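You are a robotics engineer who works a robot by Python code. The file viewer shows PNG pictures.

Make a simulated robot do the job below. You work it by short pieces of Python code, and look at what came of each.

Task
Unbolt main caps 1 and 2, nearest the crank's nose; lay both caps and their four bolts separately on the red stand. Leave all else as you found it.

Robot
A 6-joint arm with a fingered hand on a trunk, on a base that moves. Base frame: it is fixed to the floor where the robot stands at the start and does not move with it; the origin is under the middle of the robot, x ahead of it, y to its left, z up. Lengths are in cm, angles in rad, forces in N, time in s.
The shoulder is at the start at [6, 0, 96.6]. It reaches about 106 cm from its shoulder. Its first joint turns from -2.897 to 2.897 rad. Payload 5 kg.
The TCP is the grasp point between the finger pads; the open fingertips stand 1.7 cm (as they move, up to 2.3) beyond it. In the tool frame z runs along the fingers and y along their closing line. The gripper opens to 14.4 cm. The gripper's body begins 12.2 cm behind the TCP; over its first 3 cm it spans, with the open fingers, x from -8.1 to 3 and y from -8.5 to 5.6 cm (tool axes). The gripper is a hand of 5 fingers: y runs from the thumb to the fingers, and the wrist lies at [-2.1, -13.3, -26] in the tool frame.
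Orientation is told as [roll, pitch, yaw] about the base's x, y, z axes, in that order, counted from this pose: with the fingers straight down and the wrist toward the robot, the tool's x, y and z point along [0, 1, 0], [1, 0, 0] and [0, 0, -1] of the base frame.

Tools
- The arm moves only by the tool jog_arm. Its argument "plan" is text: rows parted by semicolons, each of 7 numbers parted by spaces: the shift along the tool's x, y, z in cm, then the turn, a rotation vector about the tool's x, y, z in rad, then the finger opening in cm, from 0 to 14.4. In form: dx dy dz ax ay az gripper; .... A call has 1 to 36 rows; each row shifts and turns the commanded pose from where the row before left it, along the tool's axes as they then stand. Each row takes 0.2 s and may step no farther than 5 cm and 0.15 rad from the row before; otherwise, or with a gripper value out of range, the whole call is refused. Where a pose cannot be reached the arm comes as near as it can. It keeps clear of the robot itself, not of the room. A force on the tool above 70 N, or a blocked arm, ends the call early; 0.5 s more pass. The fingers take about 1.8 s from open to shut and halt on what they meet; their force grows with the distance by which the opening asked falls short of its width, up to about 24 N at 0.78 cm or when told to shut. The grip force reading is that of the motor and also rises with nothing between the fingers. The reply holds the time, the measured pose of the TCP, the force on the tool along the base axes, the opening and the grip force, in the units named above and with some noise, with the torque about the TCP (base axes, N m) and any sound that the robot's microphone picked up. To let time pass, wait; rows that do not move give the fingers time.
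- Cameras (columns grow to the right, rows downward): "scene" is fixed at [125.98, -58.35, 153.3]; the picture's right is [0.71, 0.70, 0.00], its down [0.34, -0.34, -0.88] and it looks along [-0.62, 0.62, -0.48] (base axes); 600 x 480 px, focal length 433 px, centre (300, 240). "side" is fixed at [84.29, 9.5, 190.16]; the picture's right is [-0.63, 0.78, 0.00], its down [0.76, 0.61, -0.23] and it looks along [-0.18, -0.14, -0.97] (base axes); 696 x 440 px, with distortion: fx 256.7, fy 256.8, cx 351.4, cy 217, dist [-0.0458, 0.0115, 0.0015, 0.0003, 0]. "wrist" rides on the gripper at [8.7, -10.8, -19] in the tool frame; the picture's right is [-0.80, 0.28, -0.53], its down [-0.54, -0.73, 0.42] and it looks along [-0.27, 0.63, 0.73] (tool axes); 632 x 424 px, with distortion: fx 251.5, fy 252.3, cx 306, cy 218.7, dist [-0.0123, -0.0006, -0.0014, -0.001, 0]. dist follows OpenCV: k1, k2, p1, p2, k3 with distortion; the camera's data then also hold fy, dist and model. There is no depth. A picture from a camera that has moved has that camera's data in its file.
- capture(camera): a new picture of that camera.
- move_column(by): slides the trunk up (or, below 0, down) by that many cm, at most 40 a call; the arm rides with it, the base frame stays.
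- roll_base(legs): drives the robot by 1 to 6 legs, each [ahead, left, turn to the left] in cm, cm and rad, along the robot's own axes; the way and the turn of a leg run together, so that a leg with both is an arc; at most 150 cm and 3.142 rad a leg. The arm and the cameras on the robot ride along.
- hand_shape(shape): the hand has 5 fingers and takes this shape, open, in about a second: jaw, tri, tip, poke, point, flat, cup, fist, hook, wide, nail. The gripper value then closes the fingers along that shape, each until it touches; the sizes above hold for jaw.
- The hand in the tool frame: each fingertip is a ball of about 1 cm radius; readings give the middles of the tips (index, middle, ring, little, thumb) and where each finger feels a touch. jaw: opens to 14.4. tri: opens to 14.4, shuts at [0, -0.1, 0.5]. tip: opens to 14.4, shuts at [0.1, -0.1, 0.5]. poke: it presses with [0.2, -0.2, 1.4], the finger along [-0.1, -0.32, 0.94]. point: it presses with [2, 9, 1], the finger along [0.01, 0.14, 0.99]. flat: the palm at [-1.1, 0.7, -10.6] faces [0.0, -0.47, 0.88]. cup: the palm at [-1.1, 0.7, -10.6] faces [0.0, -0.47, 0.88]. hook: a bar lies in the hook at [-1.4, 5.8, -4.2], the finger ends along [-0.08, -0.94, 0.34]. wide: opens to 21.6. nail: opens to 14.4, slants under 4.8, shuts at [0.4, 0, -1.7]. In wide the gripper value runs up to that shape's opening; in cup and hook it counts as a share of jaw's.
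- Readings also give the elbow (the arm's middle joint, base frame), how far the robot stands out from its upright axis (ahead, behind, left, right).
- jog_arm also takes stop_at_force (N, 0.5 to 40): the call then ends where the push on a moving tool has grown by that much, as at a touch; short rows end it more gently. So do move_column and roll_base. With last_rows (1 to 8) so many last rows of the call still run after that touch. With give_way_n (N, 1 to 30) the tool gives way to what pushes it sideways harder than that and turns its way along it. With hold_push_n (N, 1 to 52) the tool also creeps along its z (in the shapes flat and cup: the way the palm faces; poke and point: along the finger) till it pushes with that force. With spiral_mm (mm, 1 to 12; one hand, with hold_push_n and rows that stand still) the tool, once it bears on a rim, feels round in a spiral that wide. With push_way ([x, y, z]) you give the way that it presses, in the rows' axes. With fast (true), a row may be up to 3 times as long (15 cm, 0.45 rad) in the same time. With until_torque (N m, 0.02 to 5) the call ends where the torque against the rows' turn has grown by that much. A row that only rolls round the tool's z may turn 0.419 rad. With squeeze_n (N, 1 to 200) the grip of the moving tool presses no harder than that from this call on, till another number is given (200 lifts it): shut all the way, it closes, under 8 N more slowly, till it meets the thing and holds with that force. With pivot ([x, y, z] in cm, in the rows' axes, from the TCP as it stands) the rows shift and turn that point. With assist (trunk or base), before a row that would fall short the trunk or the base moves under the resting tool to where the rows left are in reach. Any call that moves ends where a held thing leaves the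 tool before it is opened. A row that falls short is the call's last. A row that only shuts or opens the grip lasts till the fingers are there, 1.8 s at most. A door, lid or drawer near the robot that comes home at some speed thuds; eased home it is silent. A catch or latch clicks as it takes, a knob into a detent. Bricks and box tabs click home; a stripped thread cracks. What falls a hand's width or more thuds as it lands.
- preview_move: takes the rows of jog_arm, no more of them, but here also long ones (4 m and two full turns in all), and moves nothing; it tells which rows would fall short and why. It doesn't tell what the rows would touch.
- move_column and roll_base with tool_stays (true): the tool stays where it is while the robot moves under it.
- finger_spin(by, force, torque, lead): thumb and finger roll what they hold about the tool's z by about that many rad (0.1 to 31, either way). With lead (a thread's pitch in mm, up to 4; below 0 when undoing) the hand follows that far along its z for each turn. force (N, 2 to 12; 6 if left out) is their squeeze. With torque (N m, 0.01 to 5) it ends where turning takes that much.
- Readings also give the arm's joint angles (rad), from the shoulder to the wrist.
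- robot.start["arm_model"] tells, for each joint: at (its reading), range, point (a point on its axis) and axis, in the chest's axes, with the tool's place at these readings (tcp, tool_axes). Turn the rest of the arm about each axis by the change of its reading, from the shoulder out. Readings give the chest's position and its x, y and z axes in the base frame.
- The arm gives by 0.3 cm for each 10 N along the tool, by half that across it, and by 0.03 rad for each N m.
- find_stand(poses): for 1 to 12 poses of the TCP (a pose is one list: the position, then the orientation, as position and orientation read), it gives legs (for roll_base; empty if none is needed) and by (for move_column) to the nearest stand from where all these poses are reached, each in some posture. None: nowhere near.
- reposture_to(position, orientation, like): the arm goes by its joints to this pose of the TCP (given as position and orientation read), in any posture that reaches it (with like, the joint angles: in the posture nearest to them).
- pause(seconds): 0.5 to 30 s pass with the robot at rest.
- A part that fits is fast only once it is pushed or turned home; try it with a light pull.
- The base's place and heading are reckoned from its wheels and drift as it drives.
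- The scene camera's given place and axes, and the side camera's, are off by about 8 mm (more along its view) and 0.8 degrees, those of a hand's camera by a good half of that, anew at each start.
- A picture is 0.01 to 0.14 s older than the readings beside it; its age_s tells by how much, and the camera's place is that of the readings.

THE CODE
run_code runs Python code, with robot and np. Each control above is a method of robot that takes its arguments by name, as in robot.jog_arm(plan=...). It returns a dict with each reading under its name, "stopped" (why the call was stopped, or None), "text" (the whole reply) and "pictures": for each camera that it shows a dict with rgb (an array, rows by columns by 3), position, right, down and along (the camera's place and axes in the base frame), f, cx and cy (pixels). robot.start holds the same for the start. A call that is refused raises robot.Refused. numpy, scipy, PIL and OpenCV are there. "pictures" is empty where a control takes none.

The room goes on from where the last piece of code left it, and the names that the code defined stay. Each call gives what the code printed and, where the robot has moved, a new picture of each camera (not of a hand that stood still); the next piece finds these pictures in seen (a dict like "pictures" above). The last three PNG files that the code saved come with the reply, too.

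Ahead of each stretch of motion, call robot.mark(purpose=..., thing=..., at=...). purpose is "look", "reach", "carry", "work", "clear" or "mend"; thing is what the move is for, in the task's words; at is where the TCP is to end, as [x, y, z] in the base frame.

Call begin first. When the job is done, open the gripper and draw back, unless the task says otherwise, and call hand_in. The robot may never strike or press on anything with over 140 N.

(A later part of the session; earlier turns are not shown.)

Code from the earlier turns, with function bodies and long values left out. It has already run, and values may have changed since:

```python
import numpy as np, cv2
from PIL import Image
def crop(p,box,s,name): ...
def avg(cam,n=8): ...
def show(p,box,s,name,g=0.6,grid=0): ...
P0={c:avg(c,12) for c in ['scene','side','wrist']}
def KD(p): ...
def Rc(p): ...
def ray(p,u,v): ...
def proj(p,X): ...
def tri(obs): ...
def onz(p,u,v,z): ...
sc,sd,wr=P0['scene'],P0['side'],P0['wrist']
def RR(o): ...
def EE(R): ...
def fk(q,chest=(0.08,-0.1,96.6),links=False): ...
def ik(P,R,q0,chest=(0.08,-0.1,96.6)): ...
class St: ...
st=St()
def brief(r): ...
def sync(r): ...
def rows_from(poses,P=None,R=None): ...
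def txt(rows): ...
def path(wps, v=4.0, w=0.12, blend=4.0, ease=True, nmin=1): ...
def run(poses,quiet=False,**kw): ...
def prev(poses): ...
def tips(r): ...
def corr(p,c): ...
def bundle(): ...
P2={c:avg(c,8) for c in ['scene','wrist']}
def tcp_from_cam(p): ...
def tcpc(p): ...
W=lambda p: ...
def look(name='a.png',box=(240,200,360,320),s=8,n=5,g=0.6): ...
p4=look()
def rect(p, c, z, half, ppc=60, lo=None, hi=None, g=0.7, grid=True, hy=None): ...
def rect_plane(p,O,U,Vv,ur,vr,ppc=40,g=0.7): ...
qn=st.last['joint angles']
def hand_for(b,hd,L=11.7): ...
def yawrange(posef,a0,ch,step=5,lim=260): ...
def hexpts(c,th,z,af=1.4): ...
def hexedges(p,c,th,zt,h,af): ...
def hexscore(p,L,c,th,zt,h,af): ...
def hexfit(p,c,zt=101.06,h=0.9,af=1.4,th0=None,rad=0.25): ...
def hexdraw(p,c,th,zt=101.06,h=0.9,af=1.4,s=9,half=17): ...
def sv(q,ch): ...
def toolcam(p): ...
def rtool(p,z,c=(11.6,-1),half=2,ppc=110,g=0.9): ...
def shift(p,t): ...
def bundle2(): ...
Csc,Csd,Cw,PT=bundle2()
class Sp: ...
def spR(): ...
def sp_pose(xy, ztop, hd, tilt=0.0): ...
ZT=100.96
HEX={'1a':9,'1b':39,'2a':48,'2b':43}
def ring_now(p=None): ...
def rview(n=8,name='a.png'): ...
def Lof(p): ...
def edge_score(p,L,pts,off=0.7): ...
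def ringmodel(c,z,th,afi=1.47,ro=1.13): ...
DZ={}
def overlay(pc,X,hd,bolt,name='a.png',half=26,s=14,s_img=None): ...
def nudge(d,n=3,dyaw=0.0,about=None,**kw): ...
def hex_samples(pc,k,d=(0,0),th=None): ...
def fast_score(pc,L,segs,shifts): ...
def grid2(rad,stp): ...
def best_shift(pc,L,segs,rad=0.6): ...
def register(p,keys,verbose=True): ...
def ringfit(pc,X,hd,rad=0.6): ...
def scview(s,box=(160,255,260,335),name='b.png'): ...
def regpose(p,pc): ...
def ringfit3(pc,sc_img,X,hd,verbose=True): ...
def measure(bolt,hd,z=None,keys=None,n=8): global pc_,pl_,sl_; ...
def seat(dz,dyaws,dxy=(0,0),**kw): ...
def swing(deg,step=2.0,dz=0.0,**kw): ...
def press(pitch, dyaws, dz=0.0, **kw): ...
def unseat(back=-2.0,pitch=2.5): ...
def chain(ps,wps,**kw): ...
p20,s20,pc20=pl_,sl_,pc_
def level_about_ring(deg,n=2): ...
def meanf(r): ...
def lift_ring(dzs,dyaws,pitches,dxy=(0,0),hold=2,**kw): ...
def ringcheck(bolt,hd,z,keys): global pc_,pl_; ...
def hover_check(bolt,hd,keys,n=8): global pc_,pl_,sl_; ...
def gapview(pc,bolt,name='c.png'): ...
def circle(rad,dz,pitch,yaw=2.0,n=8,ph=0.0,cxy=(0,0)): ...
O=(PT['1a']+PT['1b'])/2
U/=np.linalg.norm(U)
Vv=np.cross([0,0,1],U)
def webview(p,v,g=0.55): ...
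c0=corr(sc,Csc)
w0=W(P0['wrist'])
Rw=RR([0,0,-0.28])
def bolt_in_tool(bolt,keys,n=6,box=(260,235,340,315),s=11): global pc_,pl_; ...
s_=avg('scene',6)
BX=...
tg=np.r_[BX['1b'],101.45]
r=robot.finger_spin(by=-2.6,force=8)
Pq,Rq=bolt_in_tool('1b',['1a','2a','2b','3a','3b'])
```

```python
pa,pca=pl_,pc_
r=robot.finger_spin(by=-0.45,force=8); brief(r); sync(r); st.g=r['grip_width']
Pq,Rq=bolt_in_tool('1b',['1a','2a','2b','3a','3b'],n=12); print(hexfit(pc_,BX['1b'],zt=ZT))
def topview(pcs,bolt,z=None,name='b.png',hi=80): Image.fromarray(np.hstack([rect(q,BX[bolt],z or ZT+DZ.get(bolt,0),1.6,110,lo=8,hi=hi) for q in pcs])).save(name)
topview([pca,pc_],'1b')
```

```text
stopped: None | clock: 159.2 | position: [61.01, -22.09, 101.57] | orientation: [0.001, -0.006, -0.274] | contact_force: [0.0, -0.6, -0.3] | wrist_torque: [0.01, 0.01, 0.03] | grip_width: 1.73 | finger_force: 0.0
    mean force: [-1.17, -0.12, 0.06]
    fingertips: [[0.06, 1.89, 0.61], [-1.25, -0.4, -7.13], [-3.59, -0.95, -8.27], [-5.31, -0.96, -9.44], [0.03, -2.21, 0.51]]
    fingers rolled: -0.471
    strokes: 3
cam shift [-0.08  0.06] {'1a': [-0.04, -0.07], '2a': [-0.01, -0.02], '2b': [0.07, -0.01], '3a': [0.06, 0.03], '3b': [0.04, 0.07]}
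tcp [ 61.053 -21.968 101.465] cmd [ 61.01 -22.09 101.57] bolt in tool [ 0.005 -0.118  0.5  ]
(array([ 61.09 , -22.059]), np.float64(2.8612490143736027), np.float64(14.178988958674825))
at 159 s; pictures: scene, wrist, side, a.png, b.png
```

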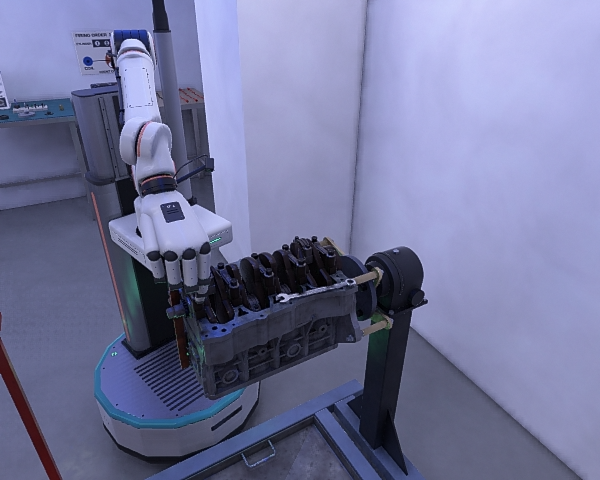

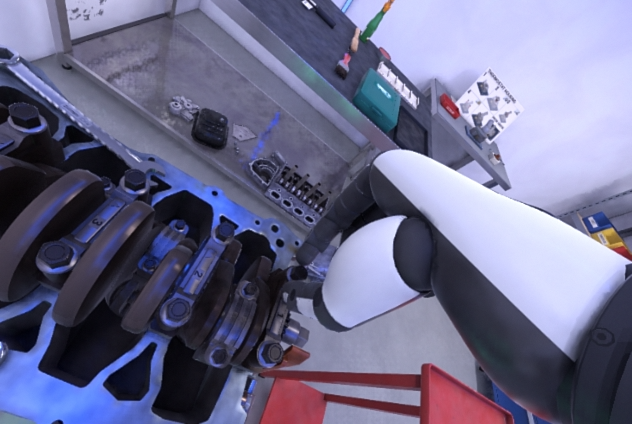

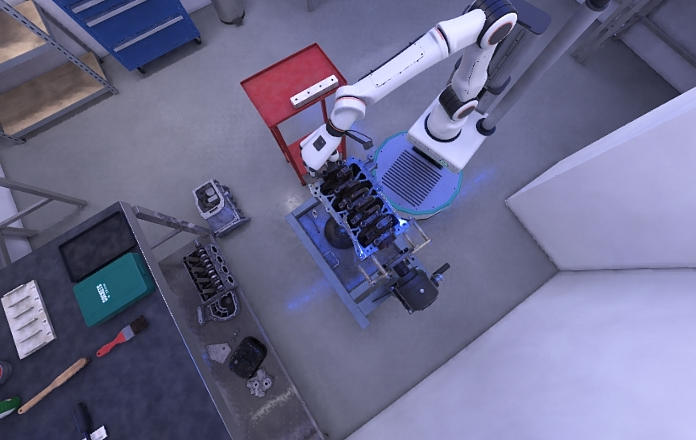

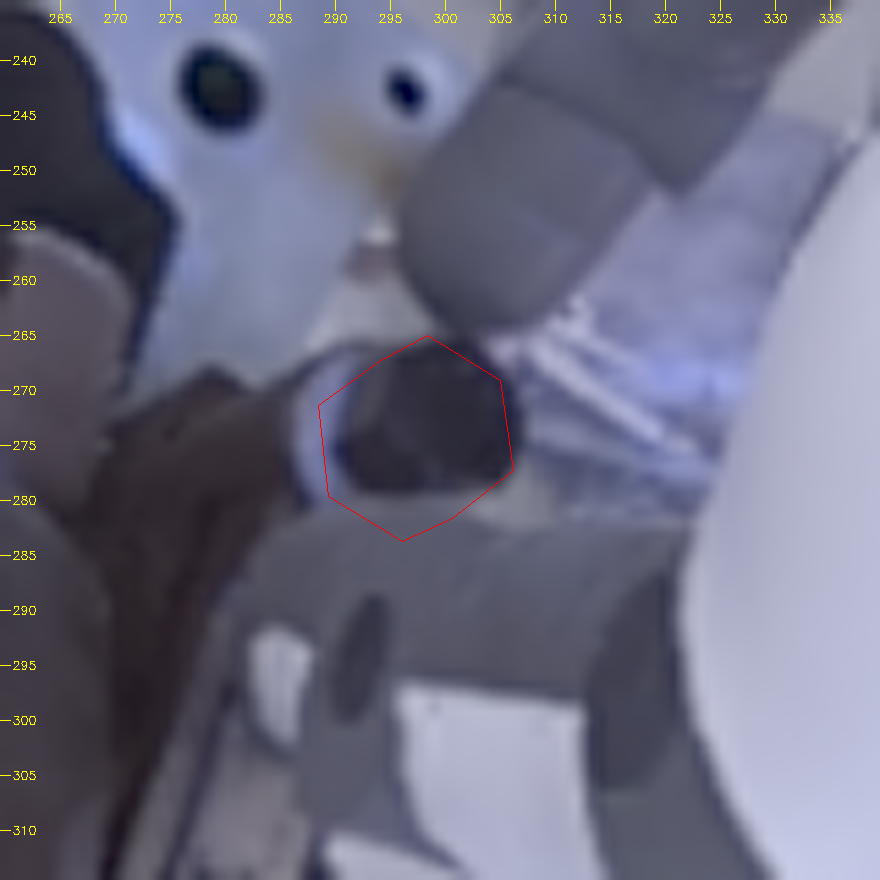

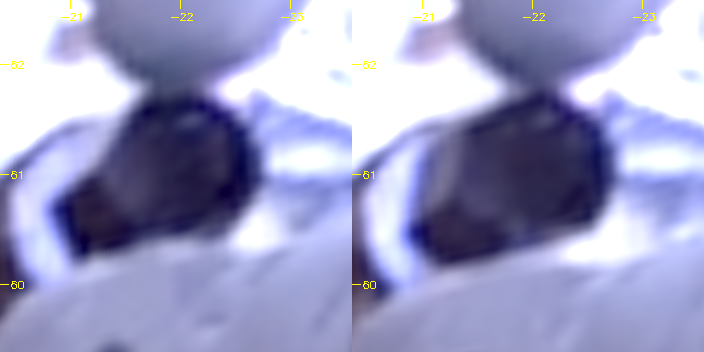

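```python
print(st.last['joint angles'],st.last['chest position'])
print(robot.preview_move(plan='; '.join(['0 0 0 0 0 0.35 2.6']*6))['text'])
for dz in (8,0,-4):
    ch=(0,0.1,96.45+dz)
    for k in ('1b','2b'):
        q=ik(np.r_[BX[k],101.5],RR([0,0,-.28]),qn,ch)[0]; out=[]
        for y in (-16,-46,-76,-106,-136):
            q,e=ik(np.r_[BX[k],101.5],RR([0,0,np.radians(y)]),q,ch); out.append((y,q[[0,1,3,4,5,6]].round(2).tolist(),e))
        q=ik(np.r_[BX[k],101.5],RR([0,0,-.28]),qn,ch)[0]
        for y in (14,44,74):
            q,e=ik(np.r_[BX[k],101.5],RR([0,0,np.radians(y)]),q,ch); out.insert(0,(y,q[[0,1,3,4,5,6]].round(2).tolist(),e))
        if k=='1b':
            print(dz,k)
            for o in out: print('   ',o)
```

```text
[0.461, 0.08, 0.0, 1.88, 0.059, 0.634, -0.501] [0.19, -0.04, 104.55]
every row is in reach
fingertips at the last pose, as now bent (base frame): [[59.8, -23.5, 100.9], [60.5, -21.0, 108.6], [59.3, -19.0, 109.8], [58.1, -17.6, 110.9], [62.7, -20.6, 101.0]]
8 1b
    (74, [0.59, 0.6, 1.17, -0.02, 1.95, -2.57], 0.0)
    (44, [0.61, 0.38, 1.48, 0.27, 1.45, -2.02], 0.0)
    (14, [0.57, 0.2, 1.73, 0.37, 0.98, -1.42], 0.0)
    (-16, [0.46, 0.08, 1.87, 0.04, 0.64, -0.48], 0.0)
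    (-46, [0.31, 0.08, 1.87, -0.69, 0.76, 0.61], 0.0)
    (-76, [0.19, 0.2, 1.73, -1.02, 1.2, 1.12], 0.0)
    (-106, [0.15, 0.38, 1.48, -1.16, 1.69, 1.34], 0.0)
    (-136, [0.18, 0.59, 1.17, -1.3, 2.2, 1.42], 0.0)
0 1b
    (74, [0.59, 0.59, 0.98, -0.15, 2.19, -2.59], 0.0)
    (44, [0.61, 0.36, 1.33, 0.16, 1.63, -1.98], 0.0)
    (14, [0.57, 0.16, 1.58, 0.23, 1.17, -1.35], 0.0)
    (-16, [0.46, 0.04, 1.73, -0.07, 0.87, -0.49], 0.0)
    (-46, [0.31, 0.04, 1.73, -0.65, 0.97, 0.43], 0.0)
    (-76, [0.19, 0.16, 1.58, -1.03, 1.38, 0.93], 0.0)
    (-106, [0.15, 0.36, 1.33, -1.25, 1.89, 1.13], 0.0)
    (-136, [0.18, 0.59, 0.98, -1.54, 2.5, 1.11], 0.0)
-4 1b
    (74, [0.59, 0.62, 0.84, -0.23, 2.34, -2.62], 0.0)
    (44, [0.61, 0.36, 1.22, 0.1, 1.74, -1.96], 0.0)
    (14, [0.57, 0.16, 1.49, 0.17, 1.27, -1.32], 0.0)
    (-16, [0.46, 0.03, 1.64, -0.12, 0.98, -0.5], 0.0)
    (-46, [0.31, 0.03, 1.64, -0.66, 1.08, 0.35], 0.0)
    (-76, [0.19, 0.16, 1.49, -1.04, 1.48, 0.83], 0.0)
    (-106, [0.15, 0.36, 1.22, -1.3, 2.0, 1.02], 0.0)
    (-136, [0.18, 0.62, 0.84, -1.76, 2.74, 0.84], 0.0)
at 159 s; pictures: scene, wrist, side
```

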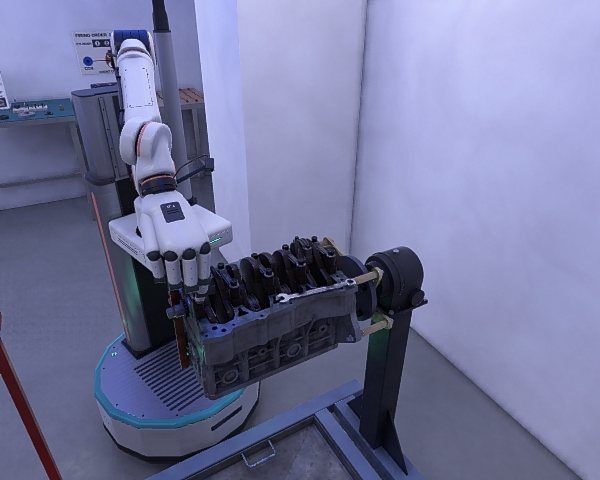

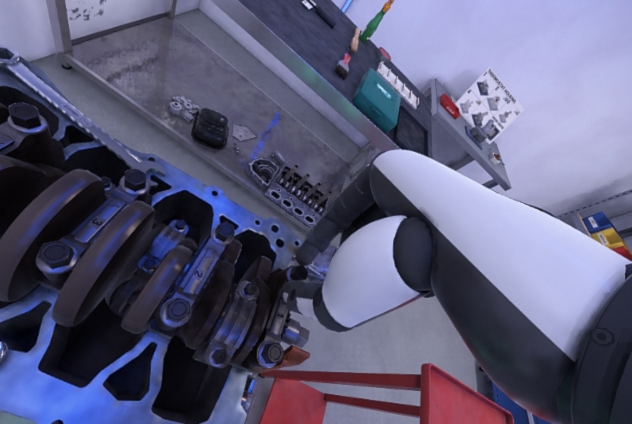

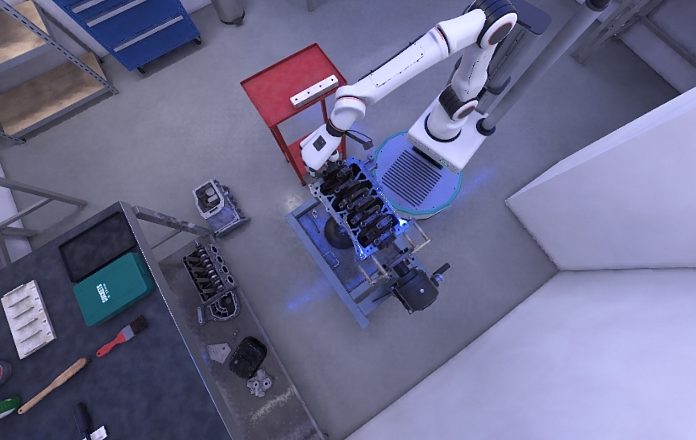

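```python
def headz(pc,bolt,s_img=None,verbose=True):
    # height of the head's top from the wrist picture, sliding the hexagon along the bolt's axis
    L=Lof(pc); best=None
    for th in range(0,60,4):
        segs=hex_samples(pc,bolt,BX[bolt]-PT[bolt][:2],th); zs=np.arange(-0.3,1.0,0.02)
        s_=fast_score(pc,L,segs,np.c_[0*zs,0*zs,zs]); i=s_.argmax()
        if best is None or s_[i]>best[0]: best=(s_[i],th,DZ.get(bolt,0)+zs[i])
    if verbose: print('hex',best[1],'rise',round(best[2],2),'score',round(best[0],1))
    return best
r=robot.finger_spin(by=-6.3,force=8,lead=-1.5); brief(r); sync(r); st.g=r['grip_width']
Pq,Rq=bolt_in_tool('1b',['1a','2a','2b','3a','3b'],n=10); headz(pc_,'1b')
topview([pca,pc_],'1b')
s_=avg('scene',6); show(s_,(170,255,225,315),14,'c.png',grid=5)
```

```text
stopped: None | clock: 223.1 | position: [61.08, -21.91, 101.66] | orientation: [-0.021, -0.016, 0.784] | contact_force: [-0.1, -0.1, -0.2] | wrist_torque: [0.03, 0.02, 0.02] | grip_width: 1.86 | finger_force: 0.0
    mean force: [-0.36, -0.17, -0.15]
    fingertips: [[0.13, 1.98, 0.61], [-1.16, -0.58, -6.69], [-3.55, -0.97, -7.92], [-5.2, -1.2, -8.8], [-0.02, -2.11, 0.5]]
    fingers rolled: -6.301
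    strokes: 7
cam shift [-0.15 -0.04] {'1a': [-0.09, -0.09], '2a': [-0.03, 0.01], '2b': [0.0, 0.04], '3a': [0.08, 0.07], '3b': [0.01, 0.02]}
tcp [ 60.999 -21.922 101.613] cmd [ 61.08 -21.91 101.66] bolt in tool [ 0.045 -0.055  0.647]
hex 48 rise 0.26 score 29.9
at 223 s; pictures: scene, wrist, side, a.png, b.png, c.png
```

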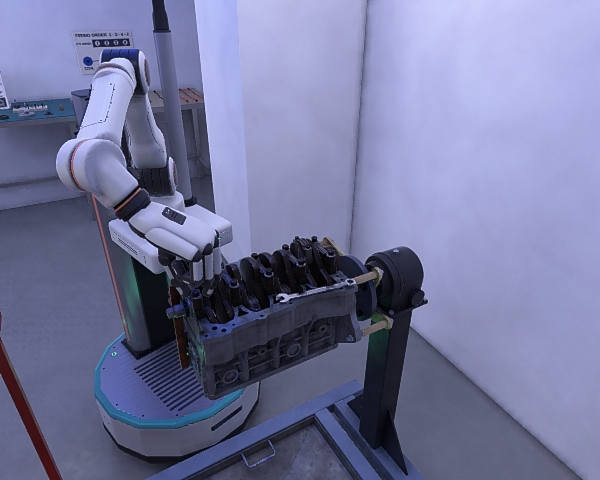

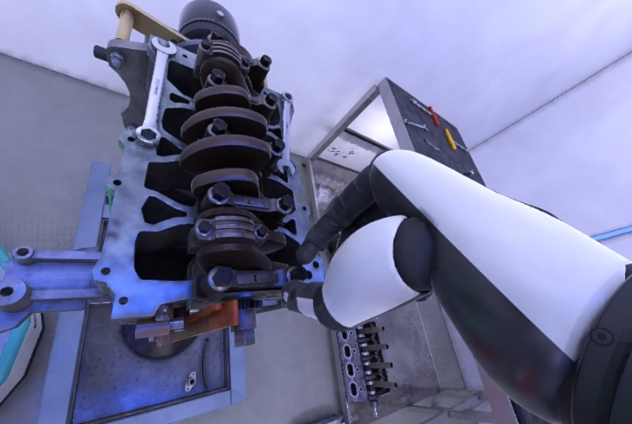

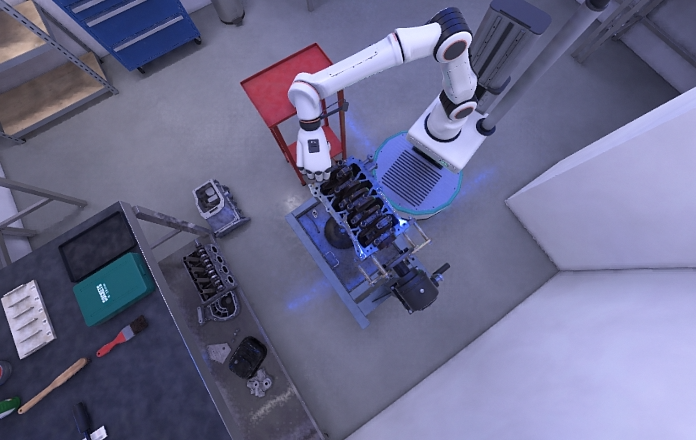

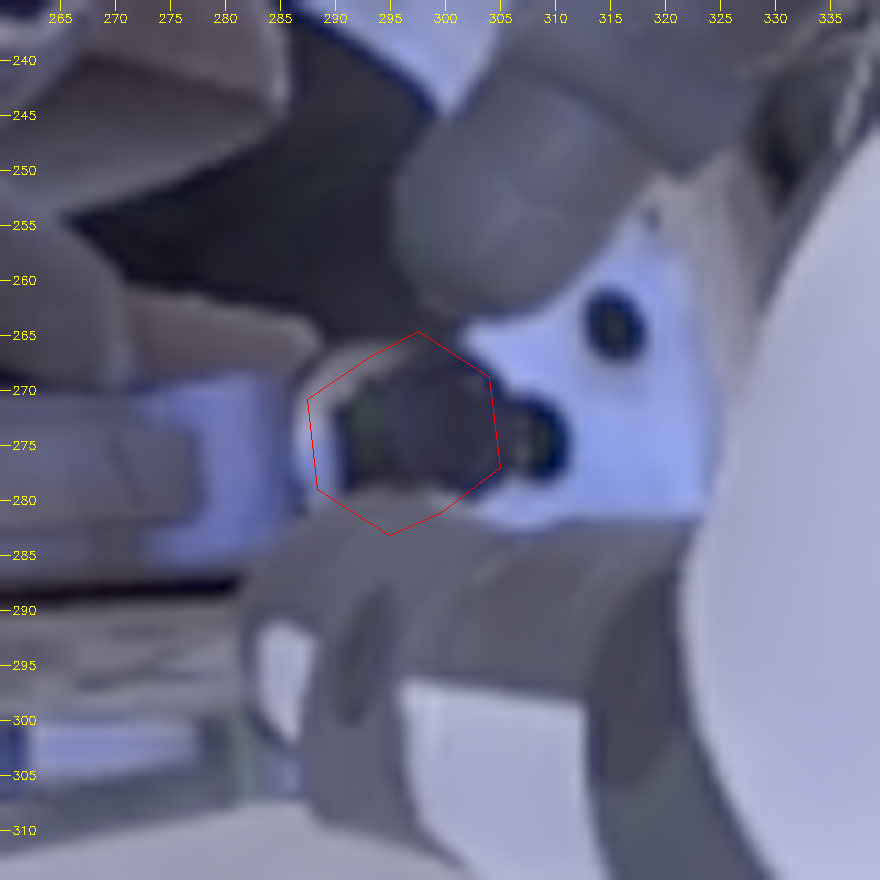

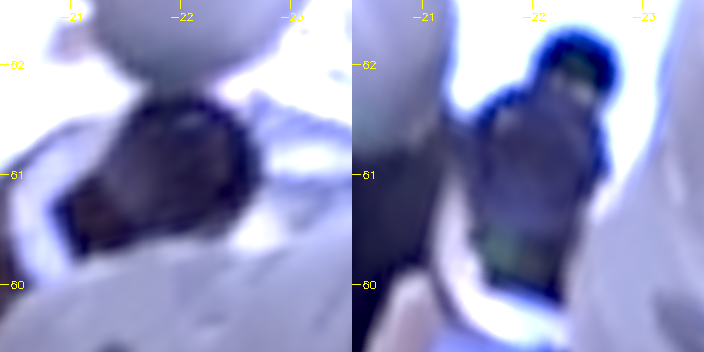

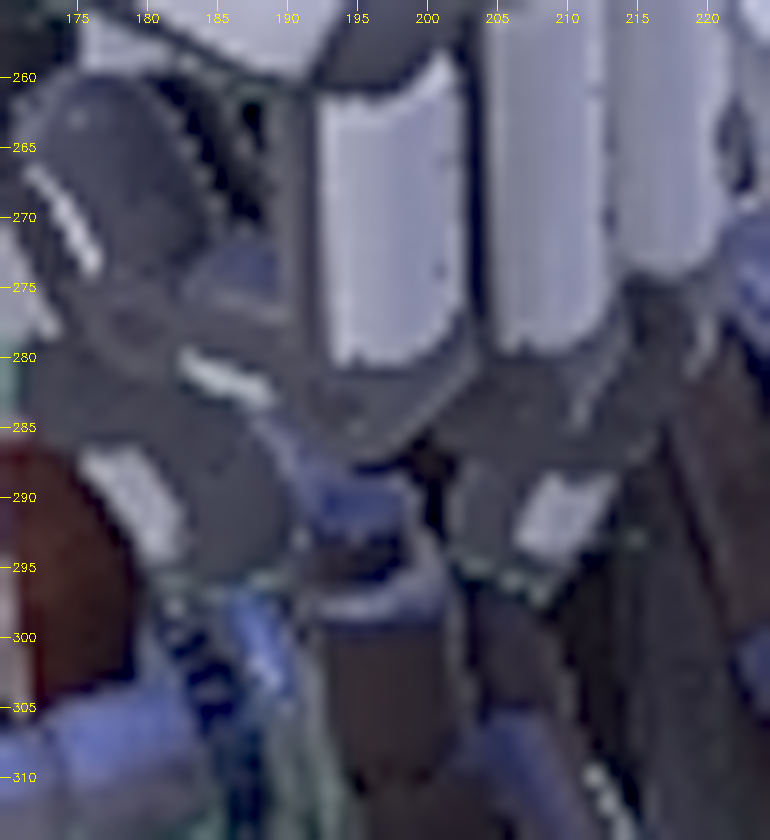

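```python
PITCH=0.15
RISE={'1b':0.25,'2b':0.02,'1a':0.03,'2a':0.02}
def yawR(y): return RR([0,0,np.radians(y)])
def cur_yaw(): return np.degrees(EE(st.R)[2])
def arc(xy,z0,z1,y0,y1,g0,g1,step):
    n=max(2,int(np.ceil(abs(np.radians(y1-y0))/step))+1)
    v=np.ones(n); v[0]=v[-1]=0.5; t=np.cumsum(v)/v.sum()
    return [(np.r_[xy,z0+(z1-z0)*s_],yawR(y0+(y1-y0)*s_),g1 if g0 is None else g0+(g1-g0)*s_) for s_ in t]
def tcpz(b): return max(101.47,ZT+RISE[b]+0.15)
def stroke(b,y0,y1,pull=0.0,xy=None,gopen=2.8,back=True,quiet=True):
    xy=BX[b] if xy is None else xy
    z0=tcpz(b); dz=PITCH*(y1-y0)/360; ps=[]
    if back:
        if st.g<gopen-0.2: ps+=[(st.P.copy(),st.R,gopen)]
        ps+=arc(xy,st.P[2],z0,cur_yaw(),y0,None,gopen,0.3)
    ps+=[(np.r_[xy,z0],yawR(y0),0.0)]
    ps+=arc(xy,z0,z0+dz,y0,y1,None,0.0,0.2)
    if pull: ps+=[(np.r_[xy,z0+dz+pull],yawR(y1),0.0)]*4
    r=run(ps,quiet=quiet,squeeze_n=11); RISE[b]+=dz
    print(b,'rise',round(RISE[b],2),'t',r['clock'],r['stopped'],'w',r['grip_width'],'ff',r['finger_force'],'F',meanf(r),'pos',r['position'],[l for l in r['text'].split('\n') if l.startswith(('touch','sound','heard'))])
    return r
st.P=np.array([61.03,-21.93,101.63]); st.R=RR([-0.021,-0.016,0.784]); st.g=1.86
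r=run([(np.r_[BX['1b'],101.55],yawR(40),2.8)],quiet=True)
r=stroke('1b',-42,78,quiet=False)
```

```text
stopped: None | clock: 229.5 | position: [60.91, -22.04, 101.52] | orientation: [-0.004, 0.001, 1.364] | contact_force: [-3.3, -2.7, 2.6] | wrist_torque: [-0.01, -0.02, -0.02] | grip_width: 0.87 | finger_force: 11.2
    fingertips: [[0.09, 1.48, 0.61], [-1.15, -0.28, -8.48], [-3.57, -0.56, -9.23], [-5.19, -0.71, -10.02], [0.08, -1.58, 0.46]]
    touch: [[0.03, 0.7, 0.52], -, -, -, [0.2, -0.86, 0.46]]
    joints allow a turn about the tool's z of: [4.189, -0.175]
1b rise 0.3 t 229.5 None w 0.87 ff 11.2 F [-3.3 -2.7  2.6] pos [60.91, -22.04, 101.52] ['touch: [[0.03, 0.7, 0.52], -, -, -, [0.2, -0.86, 0.46]]']
at 230 s; pictures: scene, wrist, side
```

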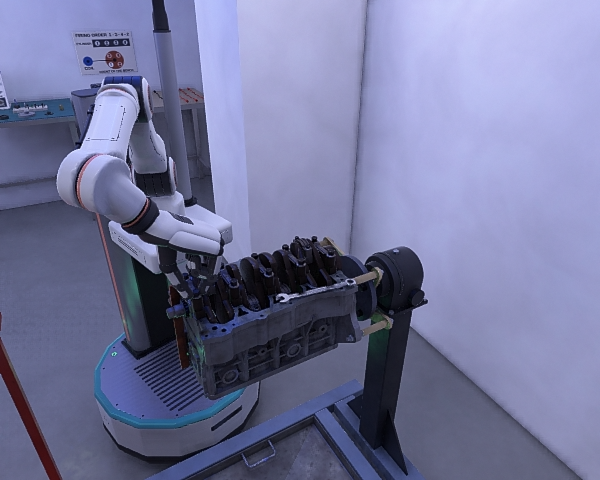

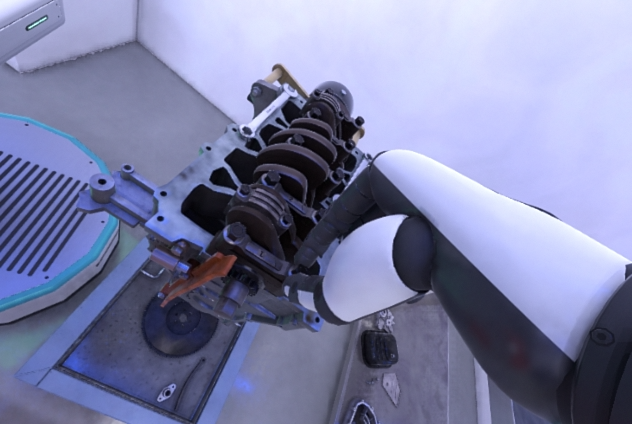

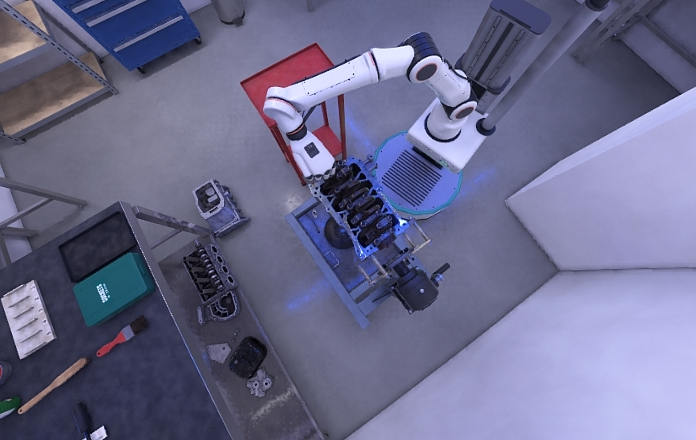

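```python
CX={'1b':BX['1b']+[-0.04,-0.03]}
for i in range(5):
    r=stroke('1b',-42,78,pull=0.22 if i in (4,) else 0,xy=CX['1b'])
    if r['stopped']: break
Pq,Rq=bolt_in_tool('1b',['1a','2a','2b','3a','3b'],n=8)
s_=avg('scene',6); show(s_,(170,255,225,315),14,'c.png',grid=5)
```

```text
1b rise 0.35 t 237.9 None w 0.98 ff 10.4 F [-0.3 -2.7  1.7] pos [60.96, -22.1, 101.42] ['touch: [[0.08, 0.73, 0.74], -, -, -, [0.2, -0.63, 0.48]]']
1b rise 0.4 t 244.8 None w 0.99 ff 10.6 F [-1.3 -0.4  4. ] pos [60.98, -22.07, 101.41] ['touch: [[0.08, 0.75, 0.89], -, -, -, [0.17, -0.68, 0.44]]']
1b rise 0.45 t 252.4 None w 1.14 ff 11.0 F [-2.5  0.2  2.1] pos [60.87, -22.0, 101.49] ['touch: [[0.14, 0.86, 0.82], -, -, -, [0.08, -0.88, 0.5]]']
1b rise 0.5 t 259.1 None w 1.12 ff 10.7 F [-3.1  1.1  4.4] pos [60.96, -22.04, 101.54] ['touch: [[-0.01, 0.72, 0.72], -, -, -, [0.02, -0.78, 0.67]]']
1b rise 0.55 t 267.3 None w 1.14 ff 10.8 F [-2.74  0.21  0.51] pos [61.03, -22.12, 101.58] ['touch: [[0.09, 0.72, 0.72], -, -, -, [-0.04, -0.79, 0.56]]']
cam shift [-0.11  0.06] {'1a': [-0.12, -0.01], '2a': [-0.02, -0.01], '2b': [-0.04, 0.04], '3a': [0.08, 0.11], '3b': [0.12, 0.05]}
tcp [ 60.897 -22.    101.495] cmd [ 60.95 -21.99 101.88] bolt in tool [-0.034  0.077  0.53 ]
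at 267 s; pictures: scene, wrist, side, a.png, c.png
```

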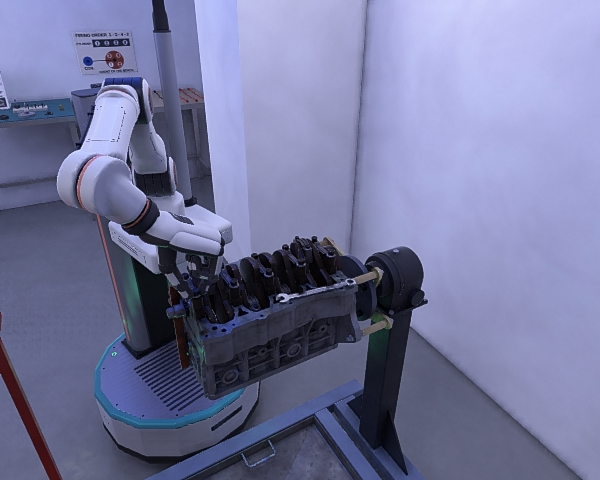

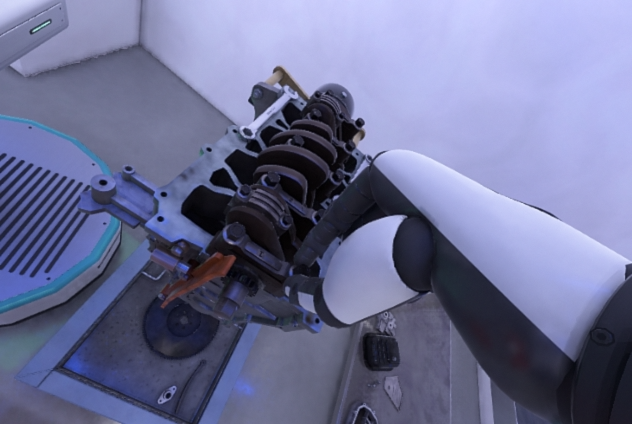

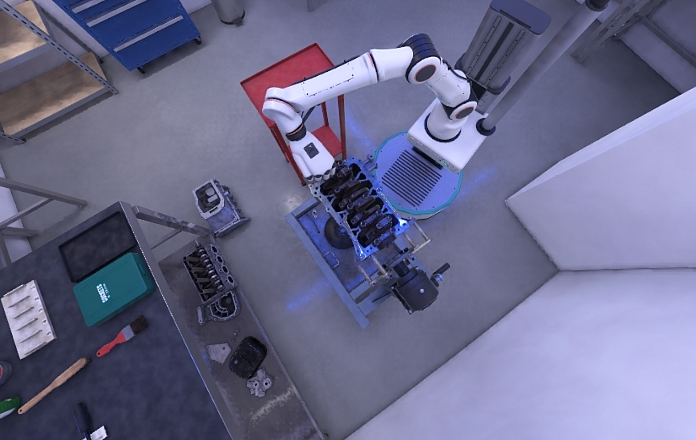

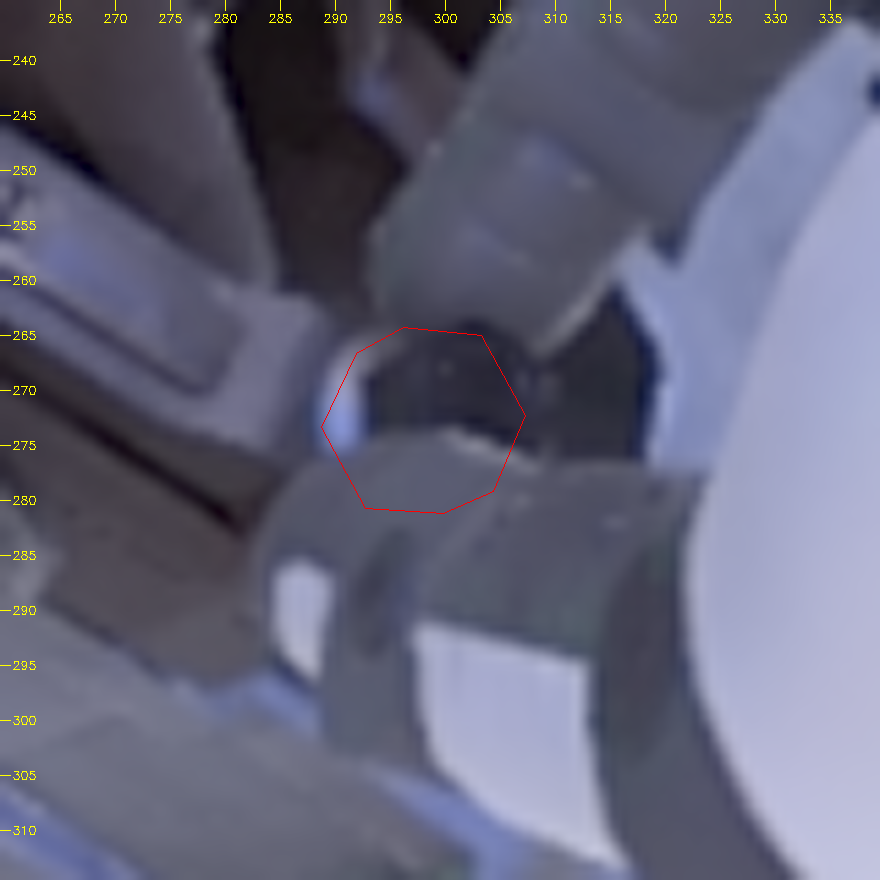

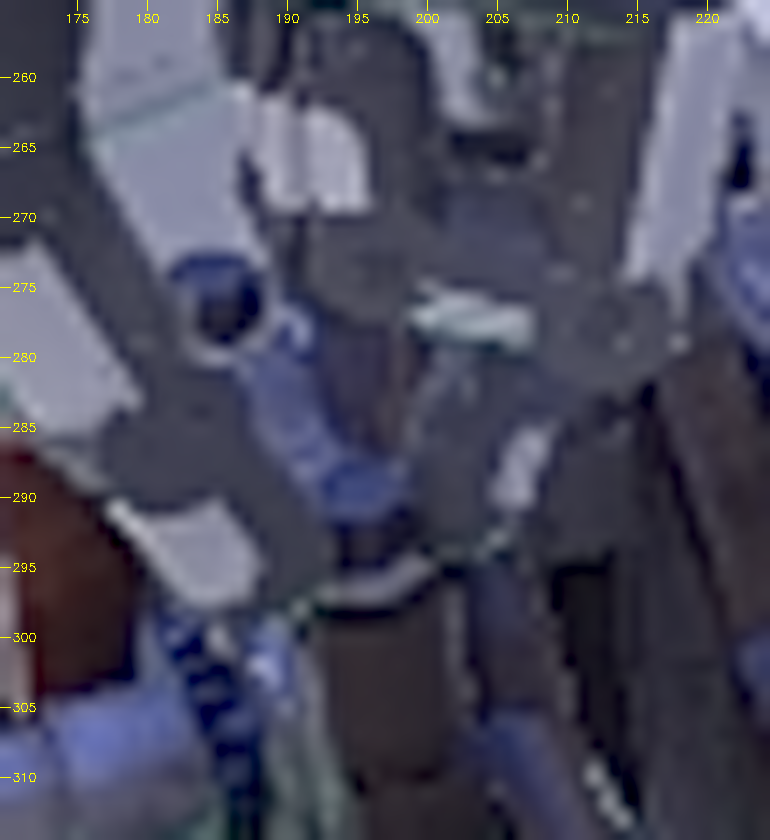

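```python
st.P[2]=101.56
r=run([(st.P+[0,0,z],st.R,0.0) for z in (0.15,0.3,0.3,0.3,0.3)])
s_=avg('scene',6); show(s_,(170,255,225,315),14,'c.png',grid=5)
```

```text
stopped: None | clock: 268.4 | position: [61.11, -22.19, 101.7] | orientation: [0.002, 0.0, 1.366] | contact_force: [-1.1, -0.6, -5.5] | wrist_torque: [0.02, 0.0, 0.0] | grip_width: 1.12 | finger_force: 11.2
    mean force: [-1.9, -0.02, -4.61]
    fingertips: [[0.22, 1.38, 0.55], [-1.15, -0.33, -8.31], [-3.53, -0.62, -9.23], [-5.33, -0.85, -10.0], [-0.03, -1.59, 0.4]]
    touch: [[0.2, 0.69, 0.69], -, -, -, [0.04, -0.82, 0.55]]
    joints allow a turn about the tool's z of: [4.189, -0.175]
at 268 s; pictures: scene, wrist, side, c.png
```

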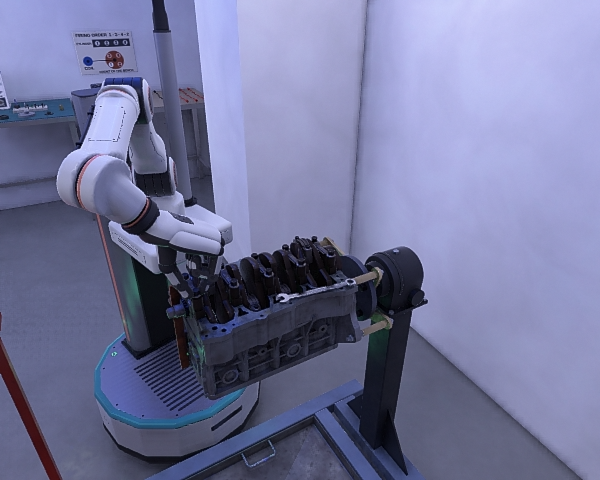

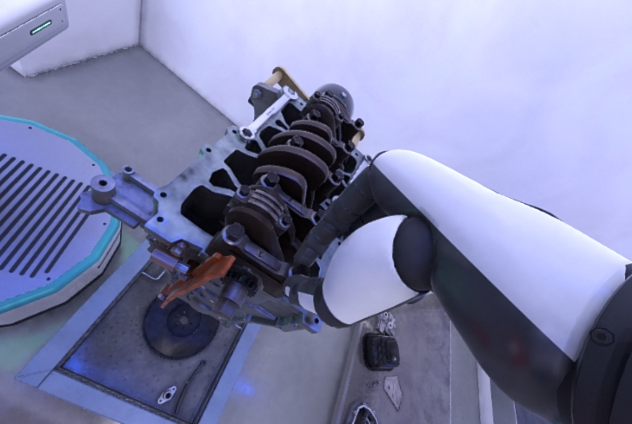

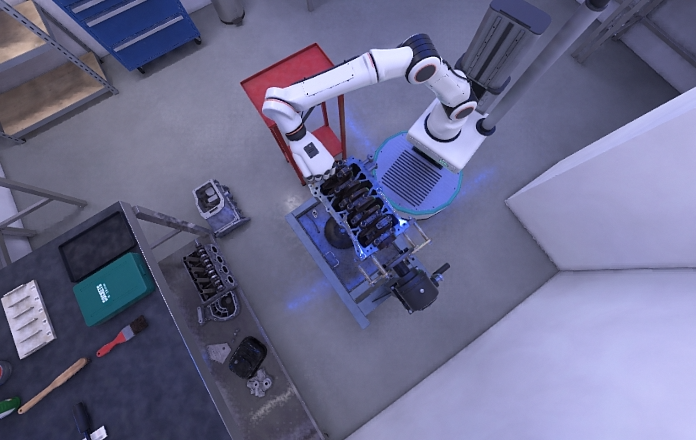

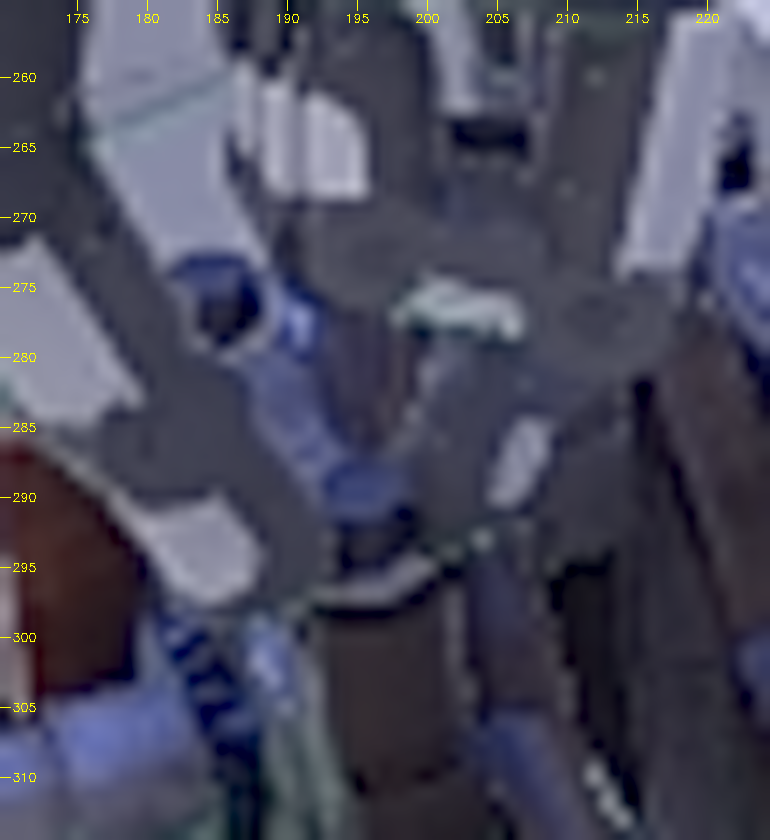

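```python
def tcpz(b): return max(101.47,ZT+RISE[b]+0.3)
def resync(r,k=0.5):
    f=meanf(r); m=np.array(r['position'])-f*[0.015,0.015,0.03]; st.P=st.P+k*(m-st.P)
def stroke(b,y0,y1,pull=0.0,xy=None,gopen=2.8,quiet=True,sq=11):
    xy=BX[b] if xy is None else xy
    z0=tcpz(b); dz=PITCH*(y1-y0)/360; ps=[]
    if st.g<gopen-0.2: ps+=[(st.P.copy(),st.R,gopen)]
    if abs(cur_yaw()-y0)>2: ps+=arc(xy,st.P[2],z0,cur_yaw(),y0,None,gopen,0.32)
    ps+=[(np.r_[xy,z0],yawR(y0),0.0)]
    ps+=arc(xy,z0,z0+dz,y0,y1,None,0.0,0.22)
    if pull: ps+=[(np.r_[xy,z0+dz+pull],yawR(y1),0.0)]*4
    r=run(ps,quiet=quiet,squeeze_n=sq); RISE[b]+=dz
    if not r['stopped']: resync(r)
    print(b,'rise',round(RISE[b],2),'t',r['clock'],r['stopped'],'w',r['grip_width'],'F',meanf(r),'pos',r['position'],[l for l in r['text'].split('\n') if l.startswith(('touch','sound','heard'))])
    return r
resync(r,1.0)
print(ik(np.r_[BX['1b'],101.9],yawR(-150),[0.18,0.59,0,1.17,-1.3,2.2,1.42],(0,0.1,104.5)),ik(np.r_[BX['2b'],101.9],yawR(-150),[0.18,0.59,0,1.17,-1.3,2.2,1.42],(0,0.1,104.5)))
r=stroke('1b',-102,-25)
for i in range(3):
    if r['stopped']: break
    r=stroke('1b',-145,-25,pull=0.3 if i==2 else 0)
s_=avg('scene',6); show(s_,(170,255,225,315),14,'c.png',grid=5)
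Pq,Rq=bolt_in_tool('1b',['1a','2a','2b','3a','3b'],n=8)
```

```text
(array([ 0.205,  0.695,  0.   ,  1.002, -1.416,  2.488,  1.385]), 0.0) (array([ 0.087,  0.731,  0.   ,  0.943, -1.487,  2.643,  1.367]), 0.0)
Traceback (most recent call last):
  File "code85", line 19, in <module>
    r=stroke('1b',-102,-25)
  File "code85", line 13, in stroke
    r=run(ps,quiet=quiet,squeeze_n=sq); RISE[b]+=dz
  File "code5", line 42, in run
    r=robot.jog_arm(plan=txt(rows_from(ch)),**kw); st.last=r; LOG.append(r)
Refused: row 2 steps farther than a row can; nothing moved
at 268 s; pictures: scene, wrist, side
```

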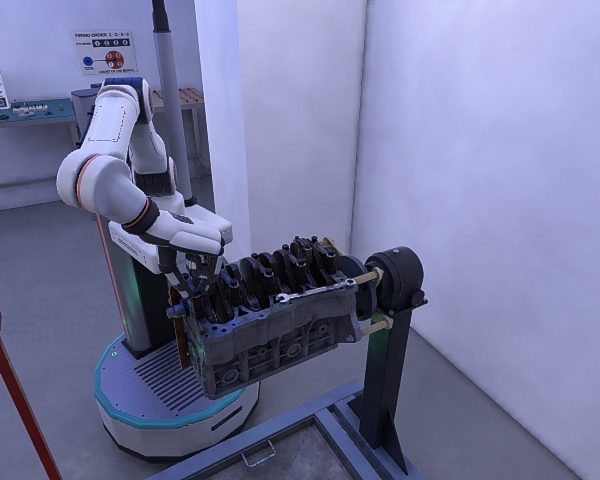

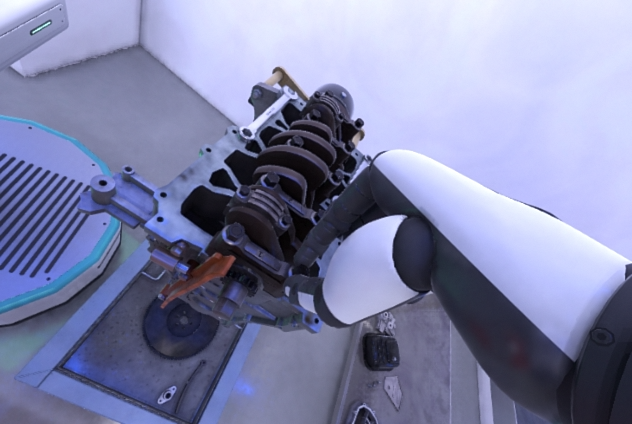

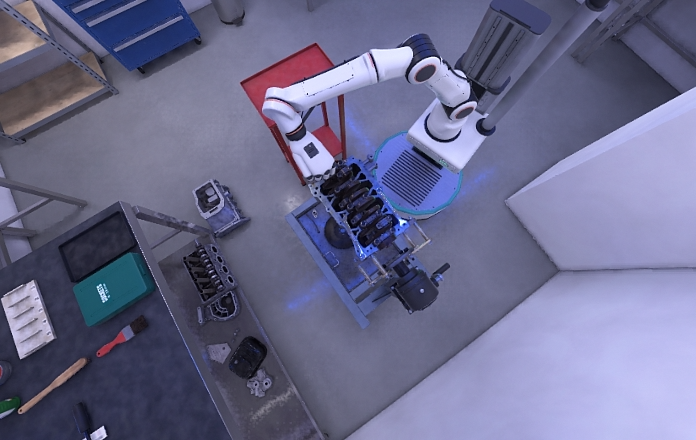

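```python
def stroke(b,y0,y1,pull=0.0,xy=None,gopen=2.8,quiet=True,sq=11):
    xy=BX[b] if xy is None else xy
    z0=tcpz(b); dz=PITCH*(y1-y0)/360; ps=[]
    ps+=[(np.r_[xy,z0],yawR(cur_yaw()),gopen)]
    if st.g<1: ps=[(st.P.copy(),st.R,gopen)]+ps
    if abs(cur_yaw()-y0)>2: ps+=arc(xy,z0,z0,cur_yaw(),y0,None,gopen,0.32)
    ps+=[(np.r_[xy,z0],yawR(y0),0.0)]
    ps+=arc(xy,z0,z0+dz,y0,y1,None,0.0,0.22)
    if pull: ps+=[(np.r_[xy,z0+dz+pull],yawR(y1),0.0)]*4
    r=run(ps,quiet=quiet,squeeze_n=sq); RISE[b]+=dz
    if not r['stopped']: resync(r)
    print(b,'rise',round(RISE[b],2),'t',r['clock'],r['stopped'],'w',r['grip_width'],'F',meanf(r),'pos',r['position'],[l for l in r['text'].split('\n') if l.startswith(('touch','sound','heard'))])
    return r
r=stroke('1b',-102,-25)
for i in range(3):
    if r['stopped']: break
    r=stroke('1b',-145,-25,pull=0.3 if i==2 else 0)
s_=avg('scene',6); show(s_,(170,255,225,315),14,'c.png',grid=5)
Pq,Rq=bolt_in_tool('1b',['1a','2a','2b','3a','3b'],n=8)
```

```text
1b rise 0.58 t 276.9 None w 1.11 F [-1.4 -5.3  0.1] pos [60.81, -22.16, 101.83] ['touch: [[0.12, 0.88, 0.6], -, -, -, [-0.08, -0.47, 0.37]]']
1b rise 0.63 t 285.2 None w 0.63 F [-0.4 -9.7 -1.1] pos [60.86, -22.06, 101.77] ['touch: [[-0.03, 0.85, 0.67], -, -, -, [-0.14, -0.54, 0.37]]']
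1b rise 0.68 t 293.4 None w 0.87 F [-1.5 -7.6  0.4] pos [60.81, -22.04, 102.07] ['touch: [[-0.05, 0.73, 0.64], -, -, -, [-0.05, -0.57, 0.35]]']
1b rise 0.73 t 302.3 None w 0.95 F [-3.29 -5.86 -4.54] pos [60.86, -22.0, 101.99] ['touch: [[0.13, 0.83, 0.64], -, -, -, [-0.08, -0.66, 0.4]]']
cam shift [-0.07  0.04] {'1a': [-0.11, -0.07], '2a': [-0.03, -0.04], '2b': [0.01, -0.01], '3a': [0.04, 0.0], '3b': [0.01, 0.04]}
tcp [ 60.834 -21.848 102.04 ] cmd [ 60.95  -21.936 102.209] bolt in tool [-0.026  0.135  1.076]
at 302 s; pictures: scene, wrist, side, c.png, a.png
```

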